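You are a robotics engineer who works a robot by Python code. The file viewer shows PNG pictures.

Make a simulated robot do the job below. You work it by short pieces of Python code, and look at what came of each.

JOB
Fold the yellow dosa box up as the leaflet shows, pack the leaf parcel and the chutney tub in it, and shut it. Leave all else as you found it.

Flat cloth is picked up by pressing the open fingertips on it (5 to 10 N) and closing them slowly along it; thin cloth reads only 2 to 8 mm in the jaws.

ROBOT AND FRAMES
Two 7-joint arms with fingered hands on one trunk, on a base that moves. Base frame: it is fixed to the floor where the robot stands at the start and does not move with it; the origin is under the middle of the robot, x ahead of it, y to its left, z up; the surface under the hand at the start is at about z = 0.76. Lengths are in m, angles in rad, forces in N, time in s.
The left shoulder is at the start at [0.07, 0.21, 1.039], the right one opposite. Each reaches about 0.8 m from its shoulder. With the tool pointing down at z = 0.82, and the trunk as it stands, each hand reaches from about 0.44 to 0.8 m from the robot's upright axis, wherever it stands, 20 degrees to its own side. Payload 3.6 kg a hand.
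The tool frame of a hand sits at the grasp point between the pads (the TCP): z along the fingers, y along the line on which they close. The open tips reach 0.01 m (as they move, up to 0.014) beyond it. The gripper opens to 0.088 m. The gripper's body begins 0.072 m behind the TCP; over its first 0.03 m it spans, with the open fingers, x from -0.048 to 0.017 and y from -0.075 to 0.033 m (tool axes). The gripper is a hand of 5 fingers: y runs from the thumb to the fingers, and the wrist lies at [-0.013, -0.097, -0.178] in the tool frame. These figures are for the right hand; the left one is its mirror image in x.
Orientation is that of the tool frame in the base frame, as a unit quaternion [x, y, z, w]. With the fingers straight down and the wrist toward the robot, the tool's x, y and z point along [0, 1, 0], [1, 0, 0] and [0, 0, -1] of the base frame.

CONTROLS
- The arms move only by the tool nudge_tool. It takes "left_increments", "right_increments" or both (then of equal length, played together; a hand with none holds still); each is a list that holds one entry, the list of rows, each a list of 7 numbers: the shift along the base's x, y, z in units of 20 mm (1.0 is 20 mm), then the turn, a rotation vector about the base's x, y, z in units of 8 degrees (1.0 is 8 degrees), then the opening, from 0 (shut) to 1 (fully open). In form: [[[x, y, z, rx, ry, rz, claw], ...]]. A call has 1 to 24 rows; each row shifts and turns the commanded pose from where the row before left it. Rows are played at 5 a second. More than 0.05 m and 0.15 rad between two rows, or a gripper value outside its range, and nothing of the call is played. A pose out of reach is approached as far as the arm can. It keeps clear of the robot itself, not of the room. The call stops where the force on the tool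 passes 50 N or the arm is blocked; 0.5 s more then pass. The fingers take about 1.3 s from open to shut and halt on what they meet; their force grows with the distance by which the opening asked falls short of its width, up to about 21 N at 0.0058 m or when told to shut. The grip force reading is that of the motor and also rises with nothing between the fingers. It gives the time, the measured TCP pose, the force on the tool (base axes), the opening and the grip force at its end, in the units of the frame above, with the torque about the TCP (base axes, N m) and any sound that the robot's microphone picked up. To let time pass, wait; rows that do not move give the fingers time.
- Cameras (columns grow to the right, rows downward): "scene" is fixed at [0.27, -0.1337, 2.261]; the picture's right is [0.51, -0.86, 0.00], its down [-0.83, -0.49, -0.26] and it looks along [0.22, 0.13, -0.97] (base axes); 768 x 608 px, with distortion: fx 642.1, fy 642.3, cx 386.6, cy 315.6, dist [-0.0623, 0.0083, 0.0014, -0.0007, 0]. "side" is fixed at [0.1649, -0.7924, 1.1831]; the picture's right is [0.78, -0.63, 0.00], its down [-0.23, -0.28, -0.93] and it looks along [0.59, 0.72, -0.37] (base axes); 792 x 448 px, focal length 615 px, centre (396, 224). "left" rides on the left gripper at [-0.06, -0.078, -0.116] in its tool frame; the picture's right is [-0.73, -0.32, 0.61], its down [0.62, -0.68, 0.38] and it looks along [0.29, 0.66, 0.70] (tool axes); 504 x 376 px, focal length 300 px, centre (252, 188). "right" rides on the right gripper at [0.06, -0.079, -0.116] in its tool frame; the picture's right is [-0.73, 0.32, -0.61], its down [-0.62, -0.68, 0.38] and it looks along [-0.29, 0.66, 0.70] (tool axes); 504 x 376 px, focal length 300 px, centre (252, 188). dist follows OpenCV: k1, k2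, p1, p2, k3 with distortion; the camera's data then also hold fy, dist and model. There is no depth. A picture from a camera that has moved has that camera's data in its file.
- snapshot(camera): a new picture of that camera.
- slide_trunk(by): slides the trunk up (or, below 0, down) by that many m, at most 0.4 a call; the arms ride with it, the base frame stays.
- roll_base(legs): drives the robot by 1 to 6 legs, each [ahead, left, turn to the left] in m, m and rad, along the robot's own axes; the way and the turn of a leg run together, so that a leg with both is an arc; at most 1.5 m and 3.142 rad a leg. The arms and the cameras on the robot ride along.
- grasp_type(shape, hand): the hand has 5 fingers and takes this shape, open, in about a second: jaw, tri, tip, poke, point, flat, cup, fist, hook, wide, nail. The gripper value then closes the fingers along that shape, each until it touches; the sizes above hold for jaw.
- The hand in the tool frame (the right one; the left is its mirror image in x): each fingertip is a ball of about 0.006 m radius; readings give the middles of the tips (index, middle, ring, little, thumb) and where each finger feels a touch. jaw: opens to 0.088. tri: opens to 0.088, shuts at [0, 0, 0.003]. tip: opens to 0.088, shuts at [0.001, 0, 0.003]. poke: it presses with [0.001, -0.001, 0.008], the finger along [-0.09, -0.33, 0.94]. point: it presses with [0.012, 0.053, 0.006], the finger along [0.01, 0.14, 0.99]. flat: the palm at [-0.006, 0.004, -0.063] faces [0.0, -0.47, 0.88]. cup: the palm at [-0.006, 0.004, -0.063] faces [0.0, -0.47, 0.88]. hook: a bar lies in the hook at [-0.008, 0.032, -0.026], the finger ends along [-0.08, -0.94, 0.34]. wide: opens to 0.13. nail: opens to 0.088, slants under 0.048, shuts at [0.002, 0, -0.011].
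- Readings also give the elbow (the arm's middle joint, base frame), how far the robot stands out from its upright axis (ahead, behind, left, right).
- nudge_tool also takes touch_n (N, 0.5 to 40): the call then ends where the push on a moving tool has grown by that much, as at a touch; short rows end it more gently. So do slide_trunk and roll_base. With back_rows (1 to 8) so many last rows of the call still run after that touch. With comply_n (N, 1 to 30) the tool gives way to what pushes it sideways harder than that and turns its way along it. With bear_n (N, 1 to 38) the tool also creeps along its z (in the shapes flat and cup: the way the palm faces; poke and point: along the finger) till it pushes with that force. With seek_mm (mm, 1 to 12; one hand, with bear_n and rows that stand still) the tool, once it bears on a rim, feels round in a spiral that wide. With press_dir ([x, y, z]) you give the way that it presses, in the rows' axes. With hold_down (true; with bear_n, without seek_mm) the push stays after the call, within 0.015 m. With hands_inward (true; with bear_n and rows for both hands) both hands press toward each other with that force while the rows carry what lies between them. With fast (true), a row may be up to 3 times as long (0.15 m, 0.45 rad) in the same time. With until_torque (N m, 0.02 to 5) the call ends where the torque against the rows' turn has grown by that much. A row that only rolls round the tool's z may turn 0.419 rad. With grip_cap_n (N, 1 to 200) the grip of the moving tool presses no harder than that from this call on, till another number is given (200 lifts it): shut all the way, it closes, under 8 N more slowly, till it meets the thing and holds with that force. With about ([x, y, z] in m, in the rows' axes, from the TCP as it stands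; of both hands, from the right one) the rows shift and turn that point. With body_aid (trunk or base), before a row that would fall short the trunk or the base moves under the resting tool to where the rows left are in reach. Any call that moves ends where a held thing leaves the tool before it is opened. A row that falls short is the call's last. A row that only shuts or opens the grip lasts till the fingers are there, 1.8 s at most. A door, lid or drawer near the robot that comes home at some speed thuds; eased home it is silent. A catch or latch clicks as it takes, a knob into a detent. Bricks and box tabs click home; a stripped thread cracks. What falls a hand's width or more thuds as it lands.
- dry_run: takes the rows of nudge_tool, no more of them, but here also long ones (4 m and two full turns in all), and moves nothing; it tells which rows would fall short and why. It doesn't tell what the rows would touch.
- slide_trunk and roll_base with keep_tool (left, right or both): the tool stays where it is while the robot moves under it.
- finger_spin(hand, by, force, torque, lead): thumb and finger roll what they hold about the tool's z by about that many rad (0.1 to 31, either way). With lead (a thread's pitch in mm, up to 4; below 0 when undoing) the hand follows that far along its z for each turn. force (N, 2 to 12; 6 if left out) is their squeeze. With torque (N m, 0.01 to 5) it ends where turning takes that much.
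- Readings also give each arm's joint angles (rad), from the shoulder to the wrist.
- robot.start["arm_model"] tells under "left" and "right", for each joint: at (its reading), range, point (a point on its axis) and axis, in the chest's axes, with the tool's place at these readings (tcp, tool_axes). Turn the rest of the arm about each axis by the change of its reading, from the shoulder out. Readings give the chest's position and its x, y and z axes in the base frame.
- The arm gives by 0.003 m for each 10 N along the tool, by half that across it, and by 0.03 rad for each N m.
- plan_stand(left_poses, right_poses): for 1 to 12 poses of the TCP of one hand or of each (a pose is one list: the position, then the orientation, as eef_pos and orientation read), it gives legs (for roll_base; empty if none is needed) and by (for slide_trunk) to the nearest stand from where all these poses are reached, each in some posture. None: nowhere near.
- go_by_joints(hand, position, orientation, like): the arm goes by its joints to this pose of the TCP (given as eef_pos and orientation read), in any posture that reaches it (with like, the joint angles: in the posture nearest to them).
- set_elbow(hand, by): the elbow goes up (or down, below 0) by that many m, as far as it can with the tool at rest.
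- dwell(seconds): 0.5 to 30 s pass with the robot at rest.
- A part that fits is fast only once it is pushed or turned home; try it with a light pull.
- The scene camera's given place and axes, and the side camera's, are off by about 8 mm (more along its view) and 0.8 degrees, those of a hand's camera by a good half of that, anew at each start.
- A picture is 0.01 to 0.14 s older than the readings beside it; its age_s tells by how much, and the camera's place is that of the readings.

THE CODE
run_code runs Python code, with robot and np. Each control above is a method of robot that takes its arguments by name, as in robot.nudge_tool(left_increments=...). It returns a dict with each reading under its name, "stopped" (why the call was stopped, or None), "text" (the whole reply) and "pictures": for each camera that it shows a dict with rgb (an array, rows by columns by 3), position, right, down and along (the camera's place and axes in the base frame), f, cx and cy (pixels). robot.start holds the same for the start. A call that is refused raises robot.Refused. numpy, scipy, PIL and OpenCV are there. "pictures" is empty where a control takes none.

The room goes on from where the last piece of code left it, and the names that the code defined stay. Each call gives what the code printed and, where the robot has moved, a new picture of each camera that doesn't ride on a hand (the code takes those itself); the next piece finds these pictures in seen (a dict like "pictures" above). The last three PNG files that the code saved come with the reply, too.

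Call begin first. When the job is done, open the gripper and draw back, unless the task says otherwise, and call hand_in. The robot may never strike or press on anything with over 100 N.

Request:
begin()

```text
The code runs in /workdir/runs/start0.
time_s: 0.0
left_eef_pos: [0.43, 0.3742, 0.983]
left_orientation: [0.708, 0.706, -0.001, -0.001]
left_force: [0.1, -0.2, 1.3]
left_torque: [0.03, -0.01, 0.03]
left_grip_width: 0.0878
left_grip_force: 0.0
left_shape: jaw
left_fingertips: [[-0.0052, 0.0496, 0.0023], [0.0096, 0.0501, 0.0028], [0.0226, 0.0501, -0.0002], [0.0362, 0.0479, -0.0164], [-0.0008, -0.05, 0.0013]]
left_joint angles: [0.007, 1.553, 0.447, 2.147, 1.452, -1.417, 0.578]
left_elbow: [0.0977, 0.5153, 1.0457]
right_eef_pos: [0.5354, -0.0653, 0.9858]
right_orientation: [0.708, 0.706, -0.001, 0.0]
right_force: [0.0, -0.5, -0.1]
right_torque: [0.02, -0.02, 0.0]
right_grip_width: 0.0874
right_grip_force: 0.0
right_shape: jaw
right_fingertips: [[0.0055, 0.049, 0.0016], [-0.008, 0.05, 0.0023], [-0.0235, 0.0501, -0.0006], [-0.036, 0.0486, -0.0167], [0.0002, -0.0503, 0.0012]]
right_joint angles: [1.986, 0.562, -1.67, 1.84, 1.319, -1.412, 1.307]
right_elbow: [0.3238, -0.3492, 1.1457]
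trunk travel left (down, up): [-0.575, 0.365]
robot x, y, heading: [0.0005, 0.0006, -0.001]
stands out: [0.6, 0.267, 0.583, 0.41]
chest position: [0.003, 0.0017, 1.0391]
chest axes: [[1.0, 0.0, -0.0023], [0.0, 1.0, -0.0011], [0.0023, 0.0011, 1.0]]
at 0 s; pictures: scene, side
```

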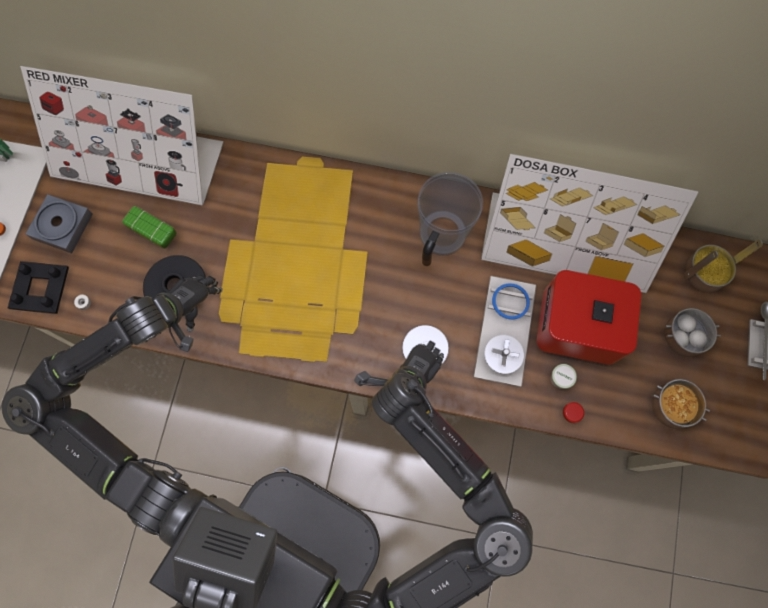

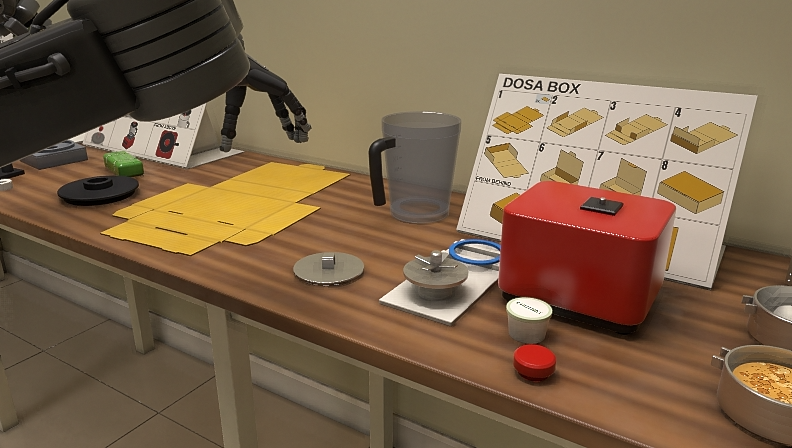

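```python
from PIL import Image
import cv2, os
print(robot.start.keys())
def save(im,name,scale=1,crop=None):
    a=im['rgb'] if isinstance(im,dict) else im
    if crop: a=a[crop[1]:crop[3],crop[0]:crop[2]]
    if scale!=1: a=cv2.resize(a,None,fx=scale,fy=scale,interpolation=cv2.INTER_CUBIC)
    Image.fromarray(a).save(name)
P=robot.start['pictures']
for k,v in P.items(): print(k,{a:b for a,b in v.items() if a!='rgb'})
save(P['side'],'a.png',3,(450,60,792,300))
save(P['scene'],'b.png',4,(200,140,400,380))
r=robot.snapshot(camera='right'); print(r.keys()); print(r['text'])
save(r['pictures']['right'],'c.png',2)
print(robot.start['arm_model'])
```

```text
dict_keys(['stopped', 'text', 'time_s', 'left_eef_pos', 'left_orientation', 'left_force', 'left_torque', 'left_grip_width', 'left_grip_force', 'left_shape', 'left_fingertips', 'left_joint angles', 'left_elbow', 'right_eef_pos', 'right_orientation', 'right_force', 'right_torque', 'right_grip_width', 'right_grip_force', 'right_shape', 'right_fingertips', 'right_joint angles', 'right_elbow', 'trunk travel left (down, up)', 'robot x, y, heading', 'stands out', 'chest position', 'chest axes', 'pictures', 'arm_model'])
scene {'position': array([ 0.27  , -0.1337,  2.261 ]), 'right': array([ 0.5105, -0.8599,  0.    ]), 'down': array([-0.8301, -0.4928, -0.2611]), 'along': array([ 0.2245,  0.1333, -0.9653]), 'f': 642.1, 'cx': 386.6, 'cy': 315.6, 'fy': 642.3, 'dist': array([-0.0623,  0.0083,  0.0014, -0.0007,  0.    ]), 'model': 'radial', 'age_s': 0.081}
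right {'position': array([ 0.4584, -0.0061,  1.1035]), 'right': array([ 0.3224, -0.7276,  0.6055]), 'down': array([-0.6825, -0.622 , -0.3838]), 'along': array([ 0.6558, -0.2895, -0.6972]), 'f': 299.7, 'cx': 252.0, 'cy': 188.0, 'age_s': 0.044}
left {'position': array([0.3523, 0.3135, 1.1005]), 'right': array([-0.3237, -0.726 , -0.6068]), 'down': array([-0.6817,  0.6237, -0.3826]), 'along': array([ 0.6561,  0.2899, -0.6968]), 'f': 299.7, 'cx': 252.0, 'cy': 188.0, 'age_s': 0.035}
side {'position': array([ 0.1649, -0.7924,  1.1831]), 'right': array([ 0.775, -0.632,  0.   ]), 'down': array([-0.2322, -0.2847, -0.9301]), 'along': array([ 0.5878,  0.7208, -0.3674]), 'f': 615.4, 'cx': 396.0, 'cy': 224.0, 'age_s': 0.036}
dict_keys(['stopped', 'text', 'taken', 'pictures'])
taken
{'left': {'at': [0.00646, 1.55369, 0.44698, 2.14745, 1.45246, -1.41633, 0.57701], 'range': [[-1.15192, 2.96706], [-0.40143, 2.56563], [-2.56563, 2.56563], [0.03491, 2.51327], [-2.86234, 2.86234], [-1.41372, 1.41372], [-3.00197, 3.00197]], 'point': [[0.0676, 0.1413, 0.0005], [0.0676, 0.2092, 0.0005], [0.0676, 0.3012, -0.0009], [0.0938, 0.5161, 0.0084], [0.1782, 0.4904, 0.0502], [0.3272, 0.3836, 0.125], [0.3605, 0.3836, 0.0812]], 'axis': [[0.0, -1.0, -0.0011], [1.0, 0.0, 0.0088], [-0.0001, -0.9999, 0.016], [0.4401, -0.0144, -0.8978], [-0.7527, 0.5393, -0.3776], [-0.4343, -0.8378, -0.3309], [-0.6047, -0.001, 0.7964]], 'slides': [False, False, False, False, False, False, False], 'tcp': [0.4247, 0.3712, -0.0525], 'tool_axes': [[-0.0002, 1.0, 0.0012], [1.0, 0.0001, 0.0037], [0.0037, 0.0012, -1.0]]}, 'right': {'at': [1.98566, 0.56217, -1.66993, 1.8387, 1.31912, -1.41197, 1.30743], 'range': [[-1.15192, 2.96706], [-0.40143, 2.56563], [-2.56563, 2.56563], [0.03491, 2.51327], [-2.86234, 2.86234], [-1.41372, 1.41372],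 [-3.00197, 3.00197]], 'point': [[0.0676, -0.1435, 0.0002], [0.0676, -0.2114, 0.0001], [0.1388, -0.2605, 0.0316], [0.3201, -0.3505, 0.1088], [0.374, -0.2702, 0.1222], [0.4337, -0.0815, 0.1282], [0.467, -0.0815, 0.0844]], 'axis': [[0.0, -1.0, -0.0011], [0.4053, 0.001, -0.9142], [0.7735, -0.5334, 0.3423], [-0.3551, 0.0827, 0.9312], [0.3014, 0.953, 0.0303], [0.7686, -0.2617, 0.5837], [0.6048, 0.0, -0.7964]], 'slides': [False, False, False, False, False, False, False], 'tcp': [0.5312, -0.0688, -0.0493], 'tool_axes': [[0.0011, 1.0, 0.0009], [1.0, -0.0011, 0.0037], [0.0037, 0.0009, -1.0]]}}
at 0 s; pictures: a.png, b.png, c.png
```

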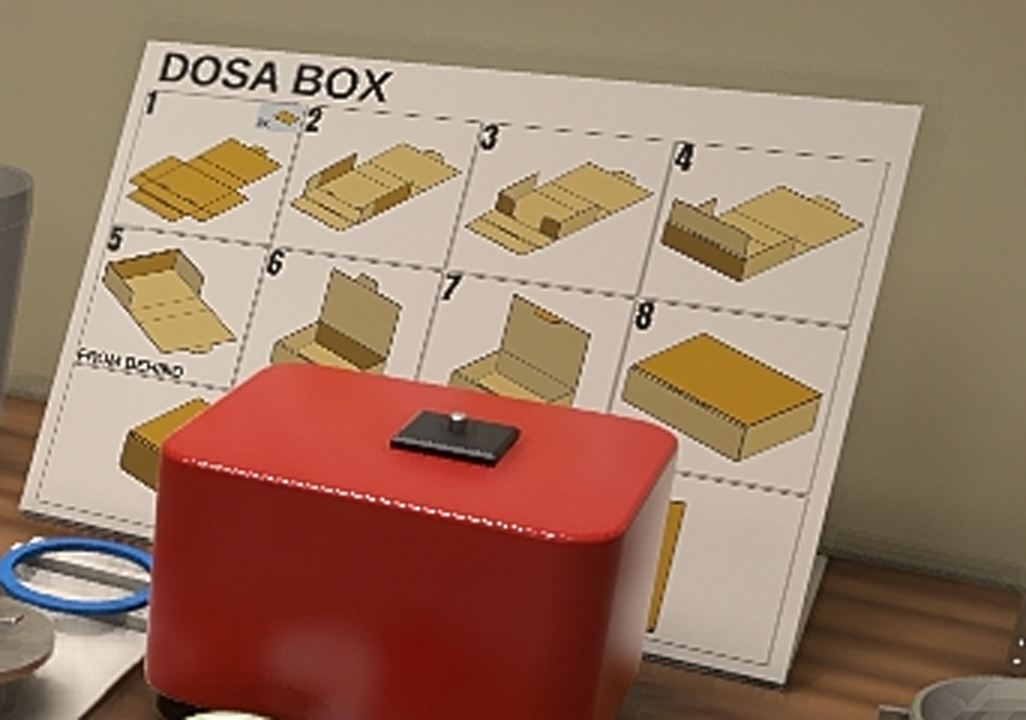

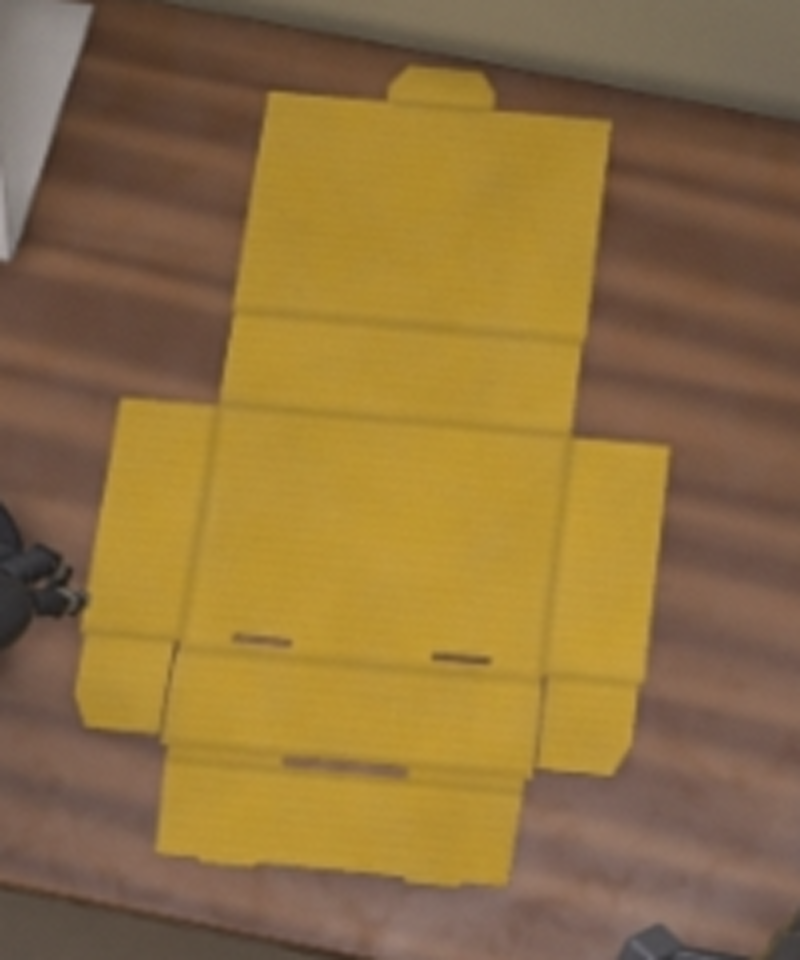

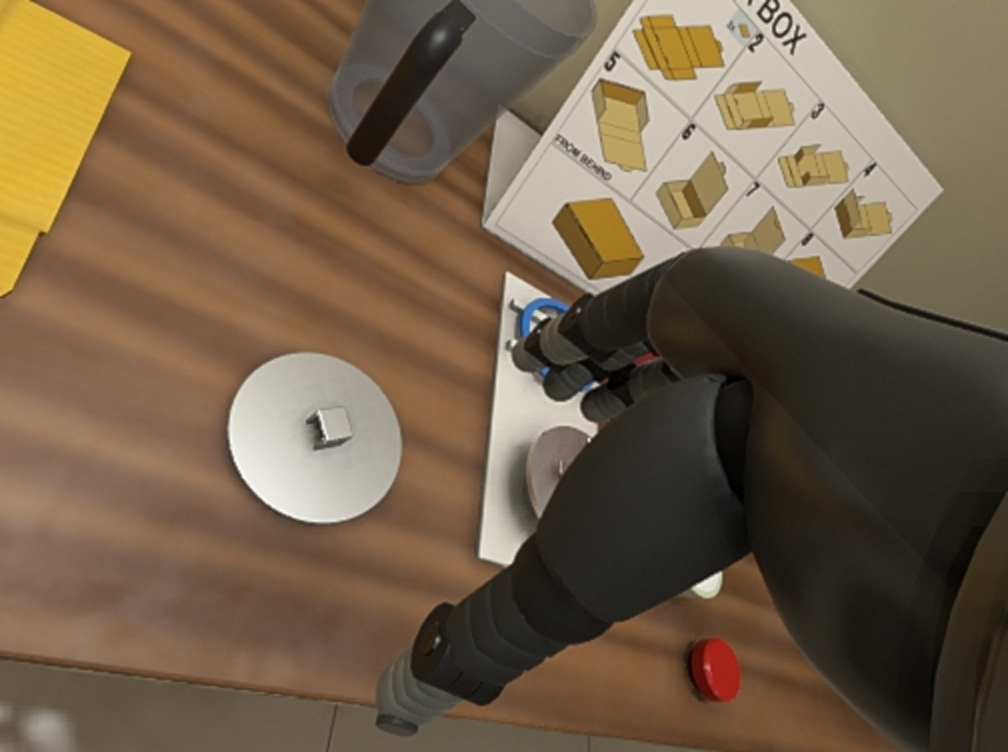

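```python
from scipy.spatial.transform import Rotation as Rot
np.set_printoptions(precision=4,suppress=True,linewidth=160)
def ray(c,u,v):
    if 'dist' in c:
        K=np.array([[c['f'],0,c['cx']],[0,c.get('fy',c['f']),c['cy']],[0,0,1.]])
        x,y=cv2.undistortPoints(np.array([[[u,v]]],float),K,np.array(c['dist'],float))[0,0]
    else: x,y=(u-c['cx'])/c['f'],(v-c['cy'])/c['f']
    d=np.array(c['right'])*x+np.array(c['down'])*y+np.array(c['along'])
    return np.array(c['position']),d/np.linalg.norm(d)
def onz(c,u,v,z=0.76):
    o,d=ray(c,u,v); return o+d*(z-o[2])/d[2]
def proj(c,p):
    q=np.array(p)-c['position']; x,y,z=q@c['right'],q@c['down'],q@c['along']
    x/=z;y/=z
    if 'dist' in c:
        k1,k2,p1,p2,k3=c['dist']; r=x*x+y*y; s=1+k1*r+k2*r*r+k3*r**3
        x,y=x*s+2*p1*x*y+p2*(r+2*x*x), y*s+p1*(r+2*y*y)+2*p2*x*y
    return np.array([c['cx']+c['f']*x,c['cy']+c.get('fy',c['f'])*y])
def tri(*obs):
    A=np.zeros((3,3));b=np.zeros(3)
    for c,u,v in obs:
        o,d=ray(c,u,v);M=np.eye(3)-np.outer(d,d);A+=M;b+=M@o
    p=np.linalg.solve(A,b)
    return p,[np.round(proj(c,p)-[u,v],1) for c,u,v in obs]
S=P['scene']
def b2(u,v): return (200+(u+.5)/4-.5,140+(v+.5)/4-.5)
pts=dict(lidL=(268,92),lidR=(611,121),tabL=(388,101),tabR=(495,110),tabtL=(410,66),tabtR=(482,72),lidhL=(234,311),lidhR=(583,342),bL=(218,404),bR=(572,435),sLb=(121,398),sRb=(670,446),sLf=(82,632),sRf=(643,683),fL=(180,641),fR=(545,676),eL=(84,727),eR=(613,775),w1L=(162,743),w1R=(533,778),w2L=(157,852),w2R=(508,886),sl1a=(233,638),sl1b=(291,642),sl2a=(432,656),sl2b=(491,661),s3a=(283,762),s3b=(408,773))
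for k,(u,v) in pts.items(): print(k,onz(S,*b2(u,v),0.762))
for k,(u,v,z) in dict(parcel=(149,227,.78),tub=(564,376,.80),lidblack=(175,280,.77),disc=(425,345,.765),jug=(445,232,.76),leafBL=(483,259,.76),leafBR=(648,292,.76),edge1=(0,319,.76),edge2=(768,475,.76),back1=(220,139,.76),back2=(490,188,.76),red=(573,412,.775)).items(): print(k,onz(S,u,v,z))
print(tri((S,512,154),(P['side'],499,73)),tri((S,697,191),(P['side'],757,95)))
print(tri((S,564,376),(P['side'],529,307)))
r=robot.snapshot(camera='left'); save(r['pictures']['left'],'c.png',2)
save(S,'a.png',4,(470,140,720,320))
```

```text
lidL [0.814  0.5522 0.762 ]
lidR [0.9094 0.3488 0.762 ]
tabL [0.8481 0.4811 0.762 ]
tabR [0.8779 0.4177 0.762 ]
tabtL [0.8767 0.4826 0.762 ]
tabtR [0.8969 0.4398 0.762 ]
lidhL [0.6742 0.4848 0.762 ]
lidhR [0.7686 0.2831 0.762 ]
bL [0.6166 0.4582 0.762 ]
bR [0.7119 0.2561 0.762 ]
sLb [0.5889 0.5132 0.762 ]
sRb [0.7368 0.1998 0.762 ]
sLf [0.45   0.4468 0.762 ]
sRf [0.5975 0.1347 0.762 ]
fL [0.476  0.3917 0.762 ]
fR [0.5709 0.1881 0.762 ]
eL [0.4011 0.4116 0.762 ]
eR [0.5393 0.1204 0.762 ]
w1L [0.4171 0.3651 0.762 ]
w1R [0.5132 0.1607 0.762 ]
w2L [0.3599 0.33   0.762 ]
w2R [0.4497 0.1386 0.762 ]
sl1a [0.4941 0.3648 0.762 ]
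sl1b [0.5101 0.3328 0.762 ]
sl2a [0.5465 0.2539 0.762 ]
sl2b [0.5622 0.2213 0.762 ]
s3a [0.4447 0.2955 0.762 ]
s3b [0.4775 0.2269 0.762 ]
parcel [0.5086 0.7005 0.78  ]
tub [ 0.695  -0.3583  0.8   ]
lidblack [0.4294 0.5659 0.77  ]
disc [ 0.6022 -0.0429  0.765 ]
jug [0.8814 0.0584 0.76  ]
leafBL [ 0.8669 -0.0581  0.76  ]
leafBR [ 1.0016 -0.4516  0.76  ]
edge1 [0.1248 0.8909 0.76  ]
edge2 [ 0.7428 -0.8851  0.76  ]
back1 [0.8104 0.699  0.76  ]
back2 [1.0474 0.0184 0.76  ]
red [ 0.6374 -0.4183  0.775 ]
(array([ 1.0187, -0.02  ,  1.0236]), [array([ 6.1, -2.3]), array([-7.4,  2.4])]) (array([ 1.1495, -0.4087,  1.0203]), [array([ 7.3, -0.7]), array([-11. ,   3.6])])
(array([ 0.7053, -0.3678,  0.8039]), [array([ 6.1, -2. ]), array([-11.6,   2.8])])
at 0 s; pictures: c.png, a.png
```

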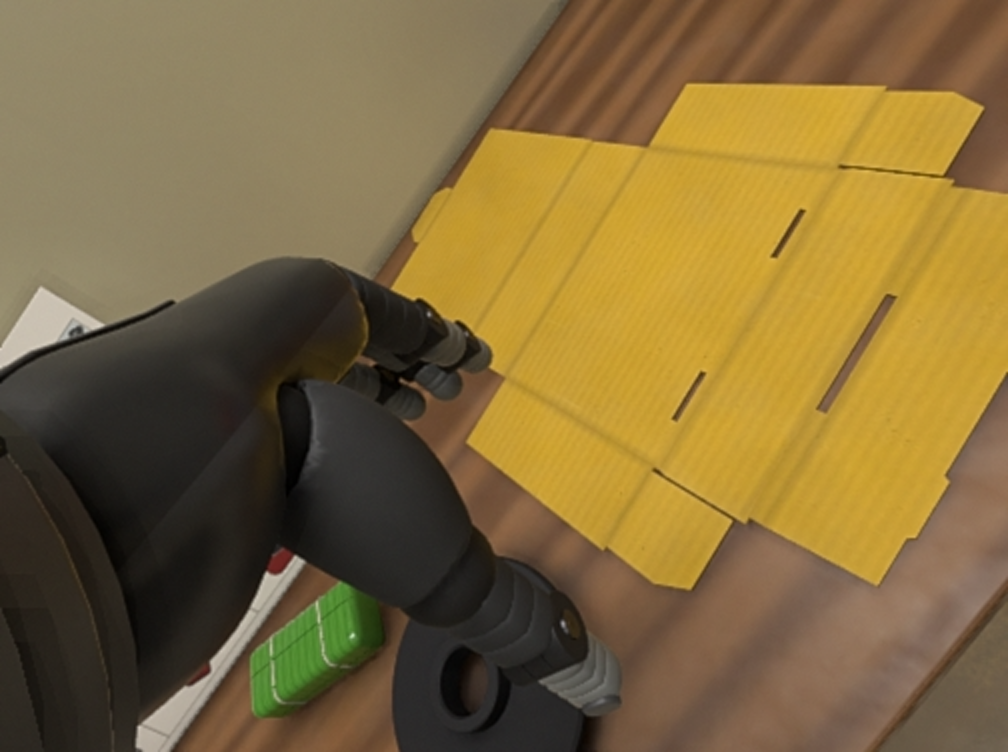

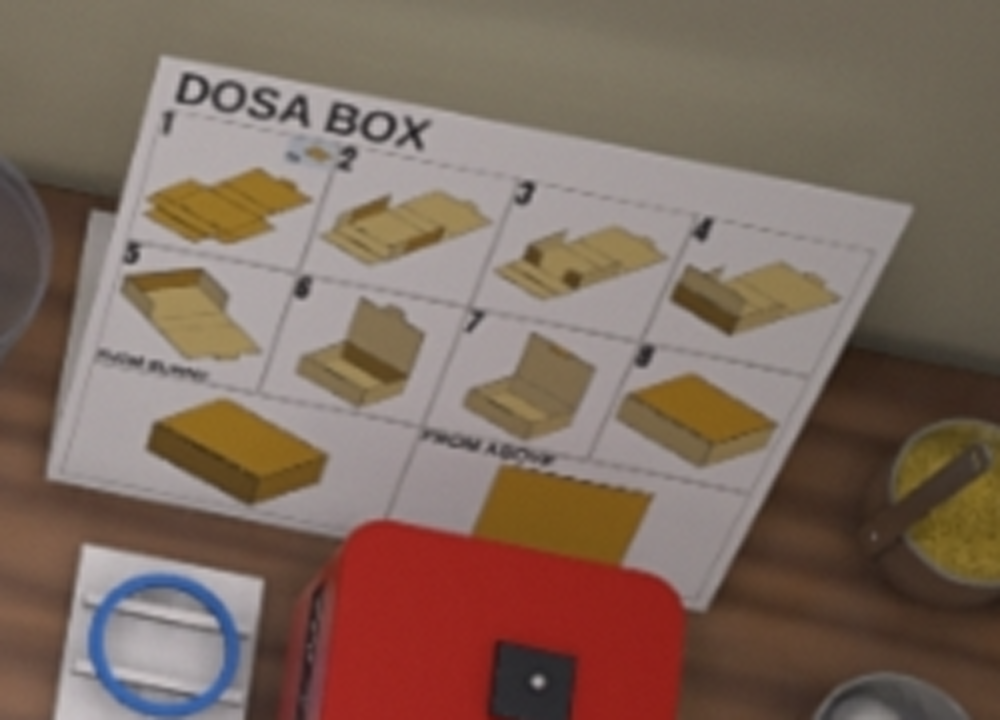

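```python
import time
last=dict(robot.start)
GR={'left':1.0,'right':1.0}
def upd(r):
    for k,v in r.items():
        if k not in('pictures',): last[k]=v
    return r
def pos(h): return np.array(last[h+'_eef_pos'],float)
def ori(h): return Rot.from_quat(last[h+'_orientation'])
def brief(r=None,hands=('left','right')):
    r=r or last
    s='t=%.1f stop=%s'%(r['time_s'],r.get('stopped'))
    for h in hands:
        s+='\n  %s p=%s q=%s F=%s w=%.4f g=%.1f'%(h[0],np.array(r[h+'_eef_pos']),np.array(r[h+'_orientation']),r[h+'_force'],r[h+'_grip_width'],r[h+'_grip_force'])
    print(s)
def mkrows(p0,R0,way):
    rows=[]
    for p,R,g in way:
        rows.append(list((np.array(p)-p0)/0.02)+list((R*R0.inv()).as_rotvec()/np.radians(8))+[float(g)])
        p0=np.array(p);R0=R
    return [[float(x) for x in r] for r in rows]
def interp(p0,R0,p1,R1,g,step=0.03,rstep=0.12,n=None):
    p0=np.array(p0,float);p1=np.array(p1,float);rv=(R1*R0.inv()).as_rotvec()
    n=n or max(1,int(np.ceil(max(np.linalg.norm(p1-p0)/step,np.linalg.norm(rv)/rstep))))
    return [(p0+(p1-p0)*i/n,Rot.from_rotvec(rv*i/n)*R0,g) for i in range(1,n+1)]
def dry(h,p,R):
    rows=mkrows(pos(h),ori(h),interp(pos(h),ori(h),p,R,GR[h],n=12))
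    r=robot.dry_run(**{h+'_increments':[rows]}); print(r['text']); return r
RD=Rot.from_matrix(np.array([[0,1,0],[1,0,0],[0,0,-1.]]).T)
def rz(d): return Rot.from_euler('z',d,degrees=True)
def ry(d): return Rot.from_euler('y',d,degrees=True)
def rx(d): return Rot.from_euler('x',d,degrees=True)
CAMP={'right':np.array([0.06,-0.079,-0.116]),'left':np.array([-0.06,-0.078,-0.116])}
def camat(h,p,R):
    s=1 if h=='right' else -1
    rr=np.array([-0.7276,0.3224*s,-0.6055*s]);dd=np.array([-0.622*s,-0.6825,0.3838]);aa=np.array([-0.2895*s,0.6558,0.6972])
    return dict(position=np.array(p)+R.apply(CAMP[h]),right=R.apply(rr),down=R.apply(dd),along=R.apply(aa),f=299.7,cx=252,cy=188)
leaf=[(1.0187,-0.02,1.0236),(1.1495,-0.4087,1.0203),(0.8669,-0.0581,0.76),(1.0016,-0.4516,0.76)]
for p,R in [((0.82,-0.27,1.0),rz(-10)*ry(-15)*RD),((0.82,-0.27,1.02),rz(0)*ry(-10)*RD),((0.80,-0.25,1.0),rz(10)*ry(-10)*RD)]:
    c=camat('right',p,R); print(c['position'],[proj(c,q).round() for q in leaf]); dry('right',p,R)
save(P['side'],'a.png',4,(80,140,360,270))
```

```text
[ 0.7257 -0.1924  1.0916] [array([ -23., -218.]), array([335., 101.]), array([-189.,  215.]), array([239., 270.])]
right hand would fall short: row 12 (row 12: the arm is stretched; short by 0.028 m and 0.017 rad; no clear posture reaches the last pose from here; it does with the base 0.1 m ahead and 0.0 to the left; it does with the tool turned by [-0.087, -0.524, 0.0] rad about the base axes; with body_aid the robot looks for a place from which the rows are in reach)
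right fingertips at the last pose, as now bent (base frame): [[0.867, -0.276, 1.013], [0.866, -0.29, 1.012], [0.863, -0.304, 1.015], [0.855, -0.316, 1.03], [0.772, -0.265, 0.988]]
[ 0.7221 -0.21    1.1205] [array([  70., -140.]), array([367., 130.]), array([-93., 185.]), array([252., 286.])]
right hand would fall short: row 11, 12 (row 11: the arm is stretched; short by 0.026 m and 0.017 rad; no clear posture reaches the last pose from here; it does with the base 0.1 m ahead and 0.0 to the left; with body_aid the robot looks for a place from which the rows are in reach)
right fingertips at the last pose, as now bent (base frame): [[0.868, -0.268, 1.029], [0.869, -0.282, 1.028], [0.868, -0.296, 1.031], [0.864, -0.309, 1.047], [0.77, -0.273, 1.013]]
[ 0.6931 -0.2079  1.1005] [array([178., -88.]), array([412., 162.]), array([ -3., 166.]), array([281., 309.])]
right hand would fall short: row 12 (row 12: the arm is stretched; short by 0.025 m and 0.017 rad; no clear posture reaches the last pose from here; it does with the base 0.1 m ahead and 0.0 to the left; it does with the tool turned by [0.087, -0.524, 0.0] rad about the base axes; with body_aid the robot looks for a place from which the rows are in reach)
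right fingertips at the last pose, as now bent (base frame): [[0.847, -0.239, 1.009], [0.85, -0.253, 1.008], [0.852, -0.266, 1.011], [0.85, -0.28, 1.026], [0.752, -0.261, 0.993]]
at 0 s; pictures: scene, side, a.png
```

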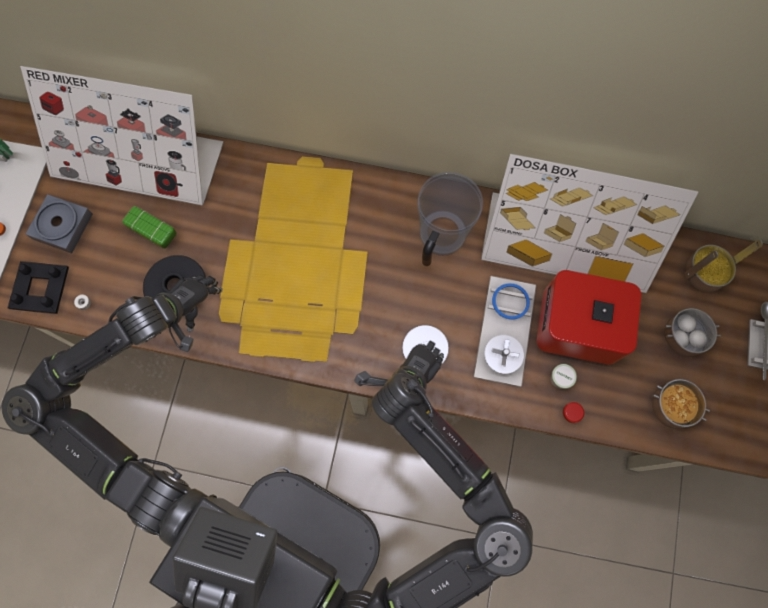

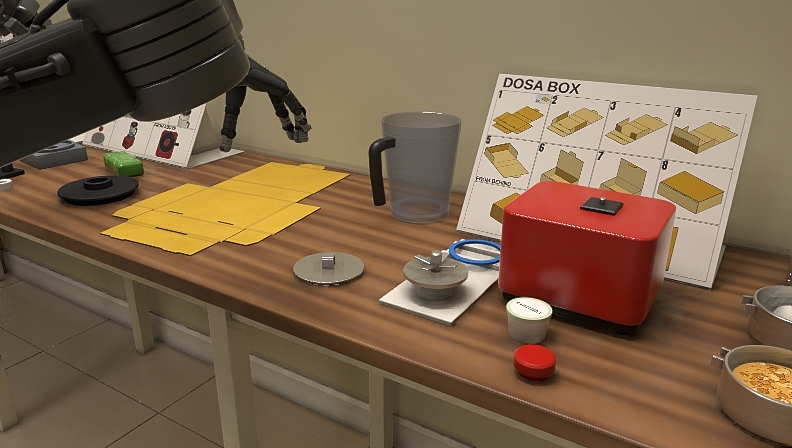

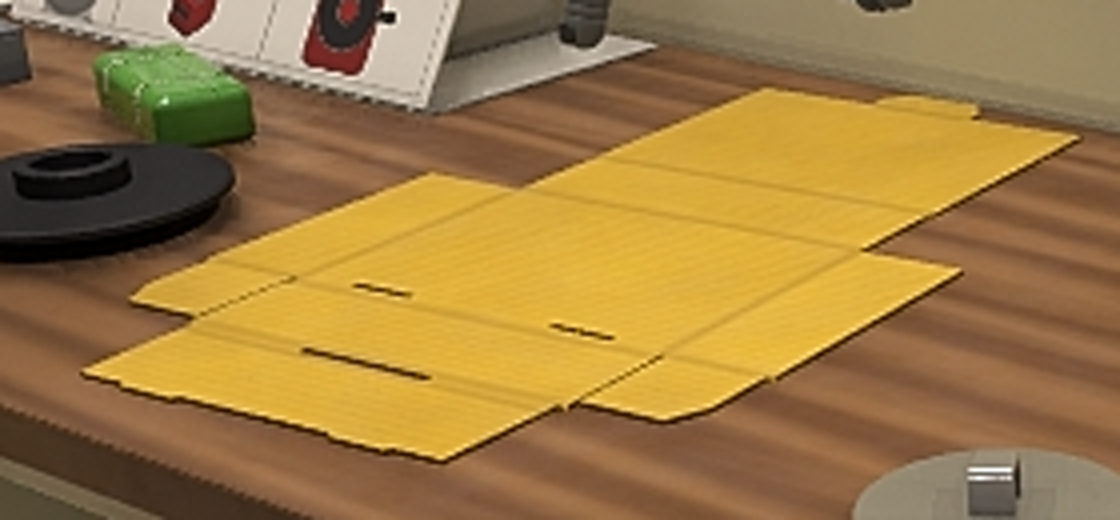

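```python
def sounds(r):
    for l in r['text'].split('\n'):
        if any(w in l.lower() for w in ('sound','click','thud','touch','short','heard','stop','crack','feel')): print('   >>',l[:400])
def play(ways,quiet=False,**kw):
    # ways: dict hand -> list of (p,R,g)
    n=max(len(w) for w in ways.values()); r=None
    ways={h:w+[w[-1]]*(n-len(w)) for h,w in ways.items()}
    st={h:(pos(h),ori(h)) for h in ways}
    for i in range(0,n,24):
        a={}
        for h,w in ways.items():
            a[h+'_increments']=[mkrows(*st[h],w[i:i+24])]
            st[h]=w[min(i+23,n-1)][:2]; st[h]=(np.array(st[h][0]),st[h][1]); GR[h]=w[min(i+23,n-1)][2]
        r=upd(robot.nudge_tool(**a,**kw)); sounds(r)
        if r['stopped']: break
    if not quiet: brief(r,tuple(ways))
    return r
def mv(h,p=None,R=None,g=None,step=0.03,rstep=0.12,n=None,**kw):
    p=pos(h) if p is None else np.array(p,float); R=ori(h) if R is None else R; g=GR[h] if g is None else g
    return play({h:interp(pos(h),ori(h),p,R,g,step,rstep,n)},**kw)
def snap(c): return robot.snapshot(camera=c)['pictures'][c]
R=rz(5)*ry(-10)*RD
mv('right',(0.60,-0.12,1.04),R)
r=mv('right',(0.775,-0.23,1.03),R); print(r['text'])
c=snap('right'); save(c,'c.png',2.5)
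```

```text
t=2.1 stop=None
  r p=[ 0.598  -0.1238  1.042 ] q=[0.674 0.734 0.064 0.058] F=[0.0, -0.5, 0.6] w=0.0877 g=0.0
t=4.3 stop=None
  r p=[ 0.7773 -0.2303  1.0288] q=[0.672 0.736 0.065 0.06 ] F=[-0.5, -0.5, -0.2] w=0.0877 g=0.0
time_s: 4.3
left_eef_pos: [0.4298, 0.3728, 0.9853]
left_orientation: [0.708, 0.706, -0.001, -0.001]
left_force: [0.3, -0.2, -0.7]
left_torque: [0.01, 0.02, 0.01]
left_grip_width: 0.0878
left_grip_force: 0.0
left_shape: jaw
left_fingertips: [[-0.0052, 0.0496, 0.0023], [0.0096, 0.0501, 0.0028], [0.0226, 0.0501, -0.0002], [0.0362, 0.0479, -0.0164], [-0.0008, -0.05, 0.0013]]
left_joint angles: [0.009, 1.553, 0.447, 2.149, 1.454, -1.419, 0.578]
left_elbow: [0.0977, 0.5153, 1.0457]
right_eef_pos: [0.7773, -0.2303, 1.0288]
right_orientation: [0.672, 0.736, 0.065, 0.06]
right_force: [-0.5, -0.5, -0.2]
right_torque: [-0.01, 0.01, 0.02]
right_grip_width: 0.0877
right_grip_force: 0.0
right_shape: jaw
right_fingertips: [[0.0055, 0.049, 0.0016], [-0.008, 0.05, 0.0023], [-0.0235, 0.0501, -0.0006], [-0.036, 0.0486, -0.0167], [0.0002, -0.0503, 0.0012]]
right_joint angles: [1.833, 0.215, -1.627, 0.29, 1.655, -0.99, -0.017]
right_elbow: [0.3671, -0.2459, 1.1166]
right joints allow a turn about the tool's z of: [0.524, 0.0]
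trunk travel left (down, up): [-0.575, 0.365]
robot x, y, heading: [0.0005, 0.0006, -0.001]
stands out: [0.839, 0.267, 0.583, 0.317]
chest position: [0.0034, 0.0013, 1.0393]
chest axes: [[1.0, -0.0001, -0.0027], [0.0001, 1.0, -0.0006], [0.0027, 0.0006, 1.0]]
at 4 s; pictures: scene, side, c.png
```

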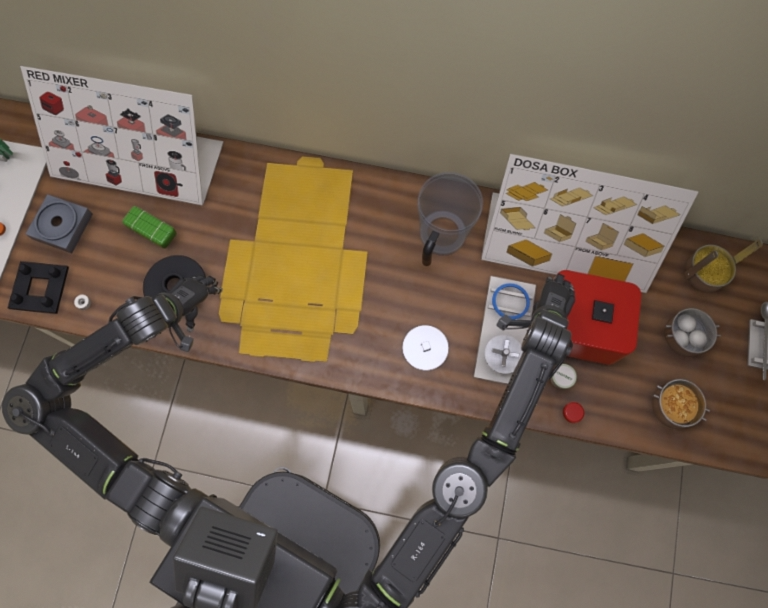

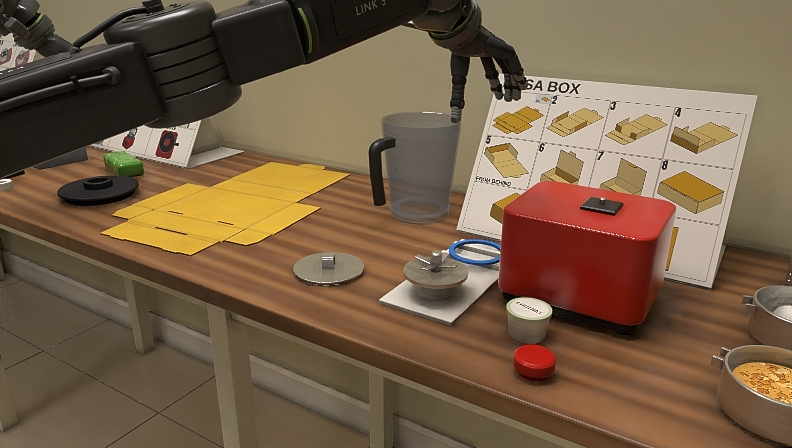

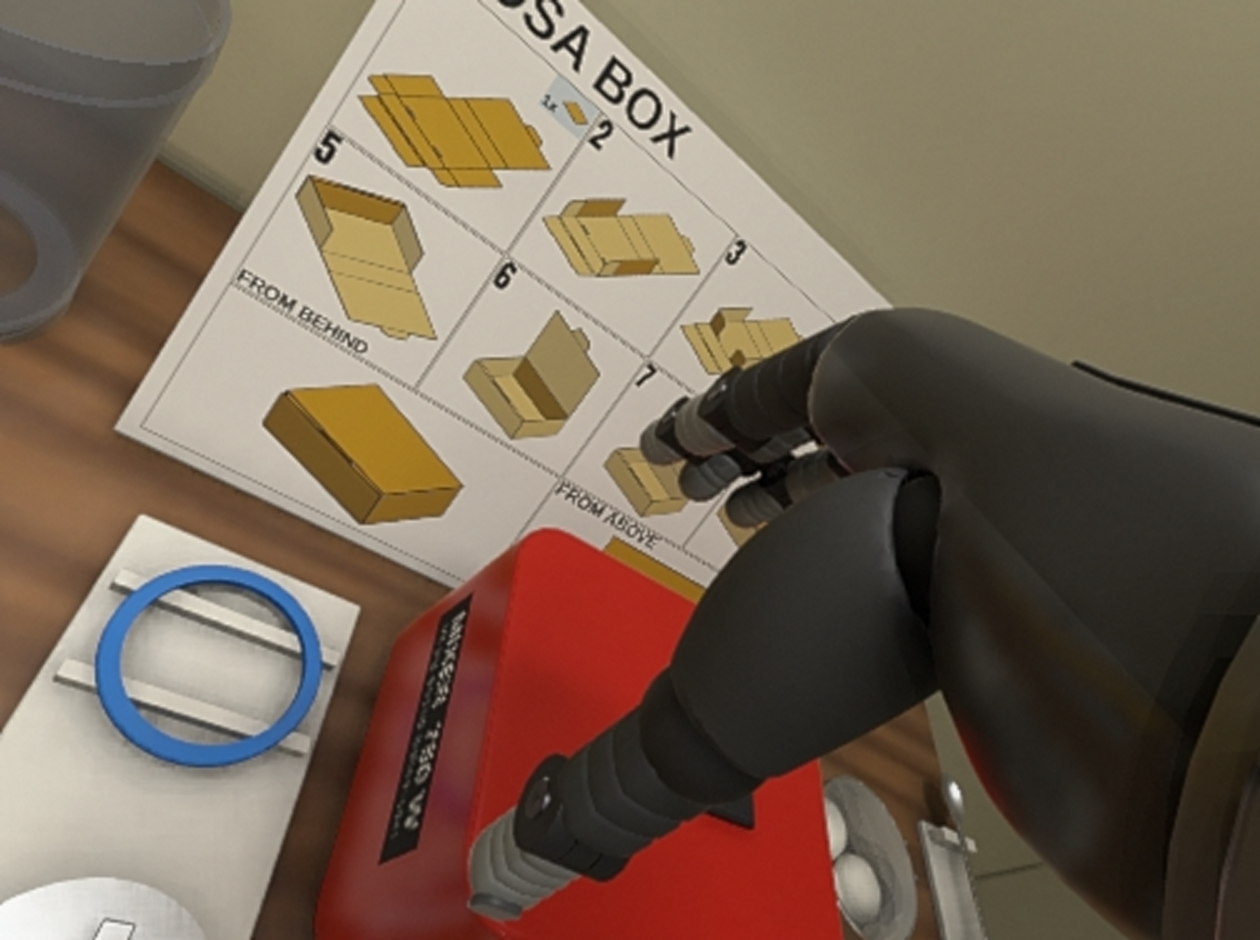

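```python
R=rz(-20)*ry(-22)*RD
dry('right',(0.79,-0.30,1.03),R)
r=mv('right',(0.79,-0.30,1.03),R)
c=snap('right')
def rectleaf(c,name):
    BL=np.array([0.8669,-0.0581,0.76]);BR=np.array([1.0016,-0.4516,0.76]);TL=np.array([1.0187,-0.02,1.0236]);TR=np.array([1.1495,-0.4087,1.0203])
    src=np.float32([proj(c,q) for q in (TL,TR,BR,BL)]);dst=np.float32([[50,50],[1300,50],[1300,950],[50,950]])
    H=cv2.getPerspectiveTransform(src,dst); Image.fromarray(cv2.warpPerspective(c['rgb'],H,(1350,1000),flags=cv2.INTER_CUBIC)).save(name)
rectleaf(c,'c.png')
```

```text
every row is in reach
right fingertips at the last pose, as now bent (base frame): [[0.835, -0.31, 1.048], [0.831, -0.323, 1.047], [0.825, -0.336, 1.05], [0.813, -0.346, 1.064], [0.746, -0.283, 1.012]]
t=5.8 stop=None
  r p=[ 0.7897 -0.298   1.0322] q=[0.803 0.564 0.111 0.155] F=[-0.2, -0.2, -0.8] w=0.0877 g=0.1
at 6 s; pictures: scene, side, c.png
```

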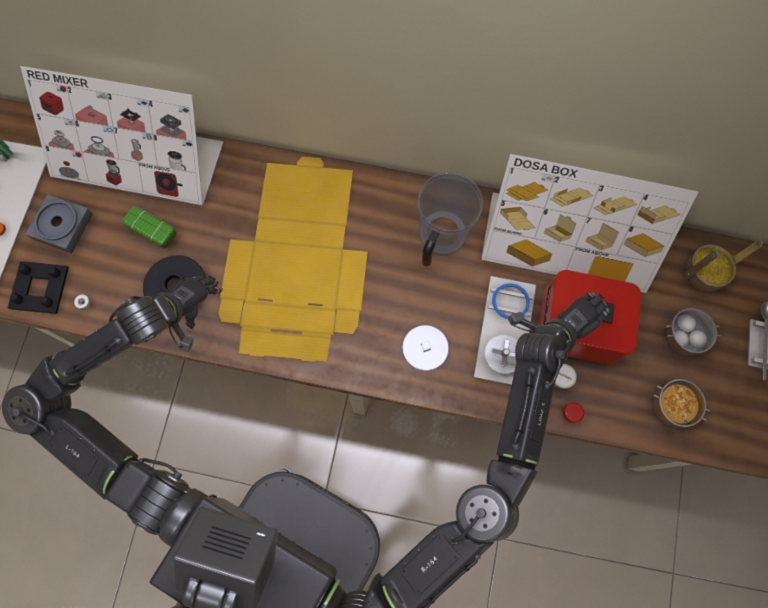

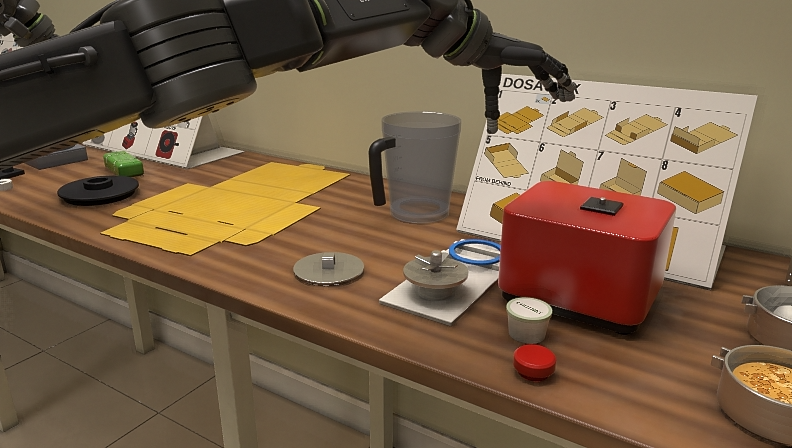

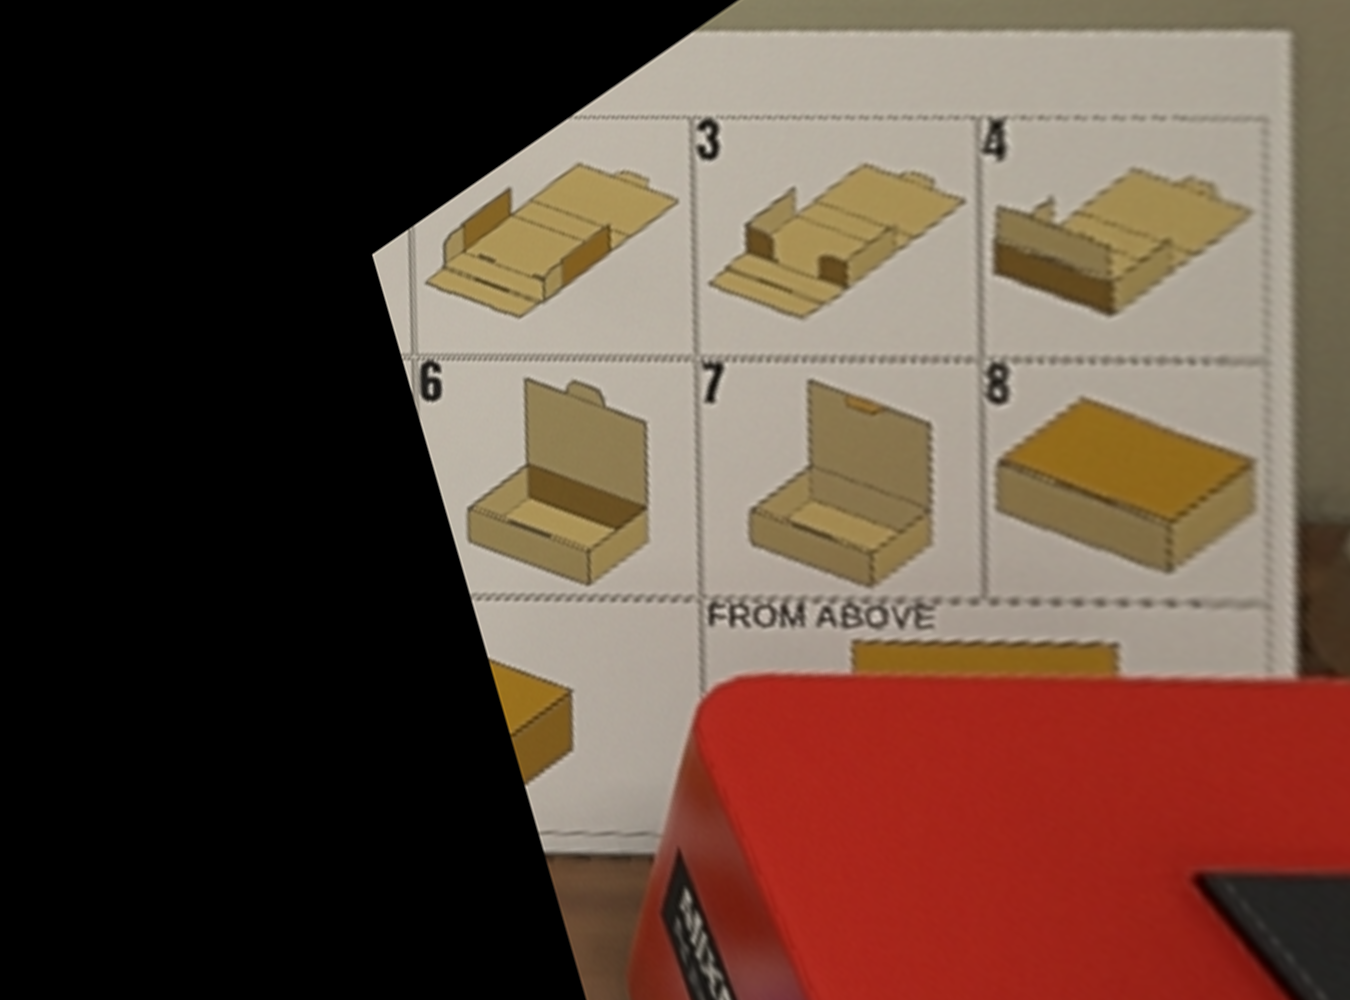

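```python
r=mv('right',(0.66,-0.36,1.0),rz(-15)*ry(-5)*RD)
c_tub1=snap('right'); save(c_tub1,'a.png',2)
r=mv('right',(0.60,-0.40,0.92),rz(-15)*ry(-5)*RD)
c_tub2=snap('right'); save(c_tub2,'b.png',2)
r=mv('right',(0.50,-0.22,1.0),rz(0)*ry(-10)*RD)
r=upd(robot.grasp_type(shape='nail',hand='right')); print(r['text'])
r=mv('right',g=0.35,n=3); print(r['text'])
c=snap('right'); save(c,'c.png',2)
```

```text
t=7.3 stop=None
  r p=[ 0.6596 -0.3614  1.0001] q=[0.793 0.608 0.027 0.038] F=[-0.4, -0.4, -0.2] w=0.0877 g=0.0
t=8.7 stop=None
  r p=[ 0.6002 -0.3986  0.9185] q=[0.794 0.607 0.023 0.033] F=[-0.8, 0.3, 0.3] w=0.0877 g=0.1
t=10.9 stop=None
  r p=[ 0.4974 -0.2214  1.0013] q=[0.702 0.707 0.063 0.061] F=[0.0, 0.3, -0.9] w=0.0877 g=0.1
time_s: 11.8
left_eef_pos: [0.4298, 0.3729, 0.9851]
left_orientation: [0.708, 0.706, -0.001, -0.001]
left_force: [-0.8, 0.9, 0.2]
left_torque: [0.04, 0.01, 0.0]
left_grip_width: 0.0878
left_grip_force: 0.1
left_shape: jaw
left_fingertips: [[-0.0052, 0.0496, 0.0023], [0.0096, 0.0501, 0.0028], [0.0226, 0.0501, -0.0002], [0.0362, 0.0479, -0.0164], [-0.0008, -0.05, 0.0013]]
left_joint angles: [0.007, 1.56, 0.445, 2.143, 1.459, -1.412, 0.576]
left_elbow: [0.0969, 0.5198, 1.0477]
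right_eef_pos: [0.4975, -0.2216, 1.0008]
right_orientation: [0.702, 0.707, 0.063, 0.06]
right_force: [0.1, 0.9, -0.3]
right_torque: [0.0, -0.03, 0.01]
right_grip_width: 0.0862
right_grip_force: 0.1
right_shape: nail
right_fingertips: [[0.0001, 0.0482, 0.0021], [-0.0082, -0.0031, -0.035], [-0.0207, -0.0058, -0.0427], [-0.03, -0.0076, -0.0479], [0.0002, -0.0503, 0.0012]]
right_joint angles: [2.274, 1.107, -1.937, 2.194, 1.241, -1.22, 1.154]
right_elbow: [0.1976, -0.4721, 1.1359]
trunk travel left (down, up): [-0.575, 0.365]
robot x, y, heading: [0.0005, 0.0006, -0.001]
stands out: [0.555, 0.267, 0.582, 0.542]
chest position: [0.0017, 0.0001, 1.0375]
chest axes: [[1.0, 0.0, -0.0018], [0.0, 1.0, -0.0004], [0.0018, 0.0004, 1.0]]
t=13.8 stop=None
  r p=[ 0.4976 -0.2216  1.0008] q=[0.702 0.707 0.063 0.06 ] F=[1.1, -0.8, -0.1] w=0.0300 g=0.2
time_s: 13.8
left_eef_pos: [0.4299, 0.3729, 0.9851]
left_orientation: [0.708, 0.706, -0.001, -0.001]
left_force: [-0.2, -0.7, -0.8]
left_mean force: [0.09, 0.04, 0.0]
left_torque: [0.01, 0.0, 0.02]
left_grip_width: 0.0878
left_grip_force: 0.1
left_shape: jaw
left_fingertips: [[-0.0052, 0.0496, 0.0023], [0.0096, 0.0501, 0.0028], [0.0226, 0.0501, -0.0002], [0.0362, 0.0479, -0.0164], [-0.0008, -0.05, 0.0013]]
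left_joint angles: [0.007, 1.56, 0.445, 2.143, 1.459, -1.412, 0.576]
left_elbow: [0.0969, 0.5198, 1.0477]
right_eef_pos: [0.4976, -0.2216, 1.0008]
right_orientation: [0.702, 0.707, 0.063, 0.06]
right_force: [1.1, -0.8, -0.1]
right_mean force: [-0.06, -0.04, -0.13]
right_torque: [-0.01, 0.0, 0.04]
right_grip_width: 0.03
right_grip_force: 0.2
right_shape: nail
right_fingertips: [[0.0008, 0.0215, -0.01], [-0.0071, -0.0029, -0.0402], [-0.0211, -0.0065, -0.0476], [-0.0311, -0.0069, -0.052], [0.0006, -0.0213, -0.0102]]
right_joint angles: [2.274, 1.107, -1.937, 2.194, 1.241, -1.218, 1.152]
right_elbow: [0.1987, -0.4735, 1.1336]
right joints allow a turn about the tool's z of: [1.396, -1.92]
trunk travel left (down, up): [-0.575, 0.365]
robot x, y, heading: [0.0005, 0.0006, -0.001]
stands out: [0.547, 0.267, 0.582, 0.542]
chest position: [0.0017, -0.0, 1.0375]
chest axes: [[1.0, 0.0, -0.0019], [0.0, 1.0, -0.0004], [0.0019, 0.0004, 1.0]]
at 14 s; pictures: scene, side, a.png, b.png, c.png
```

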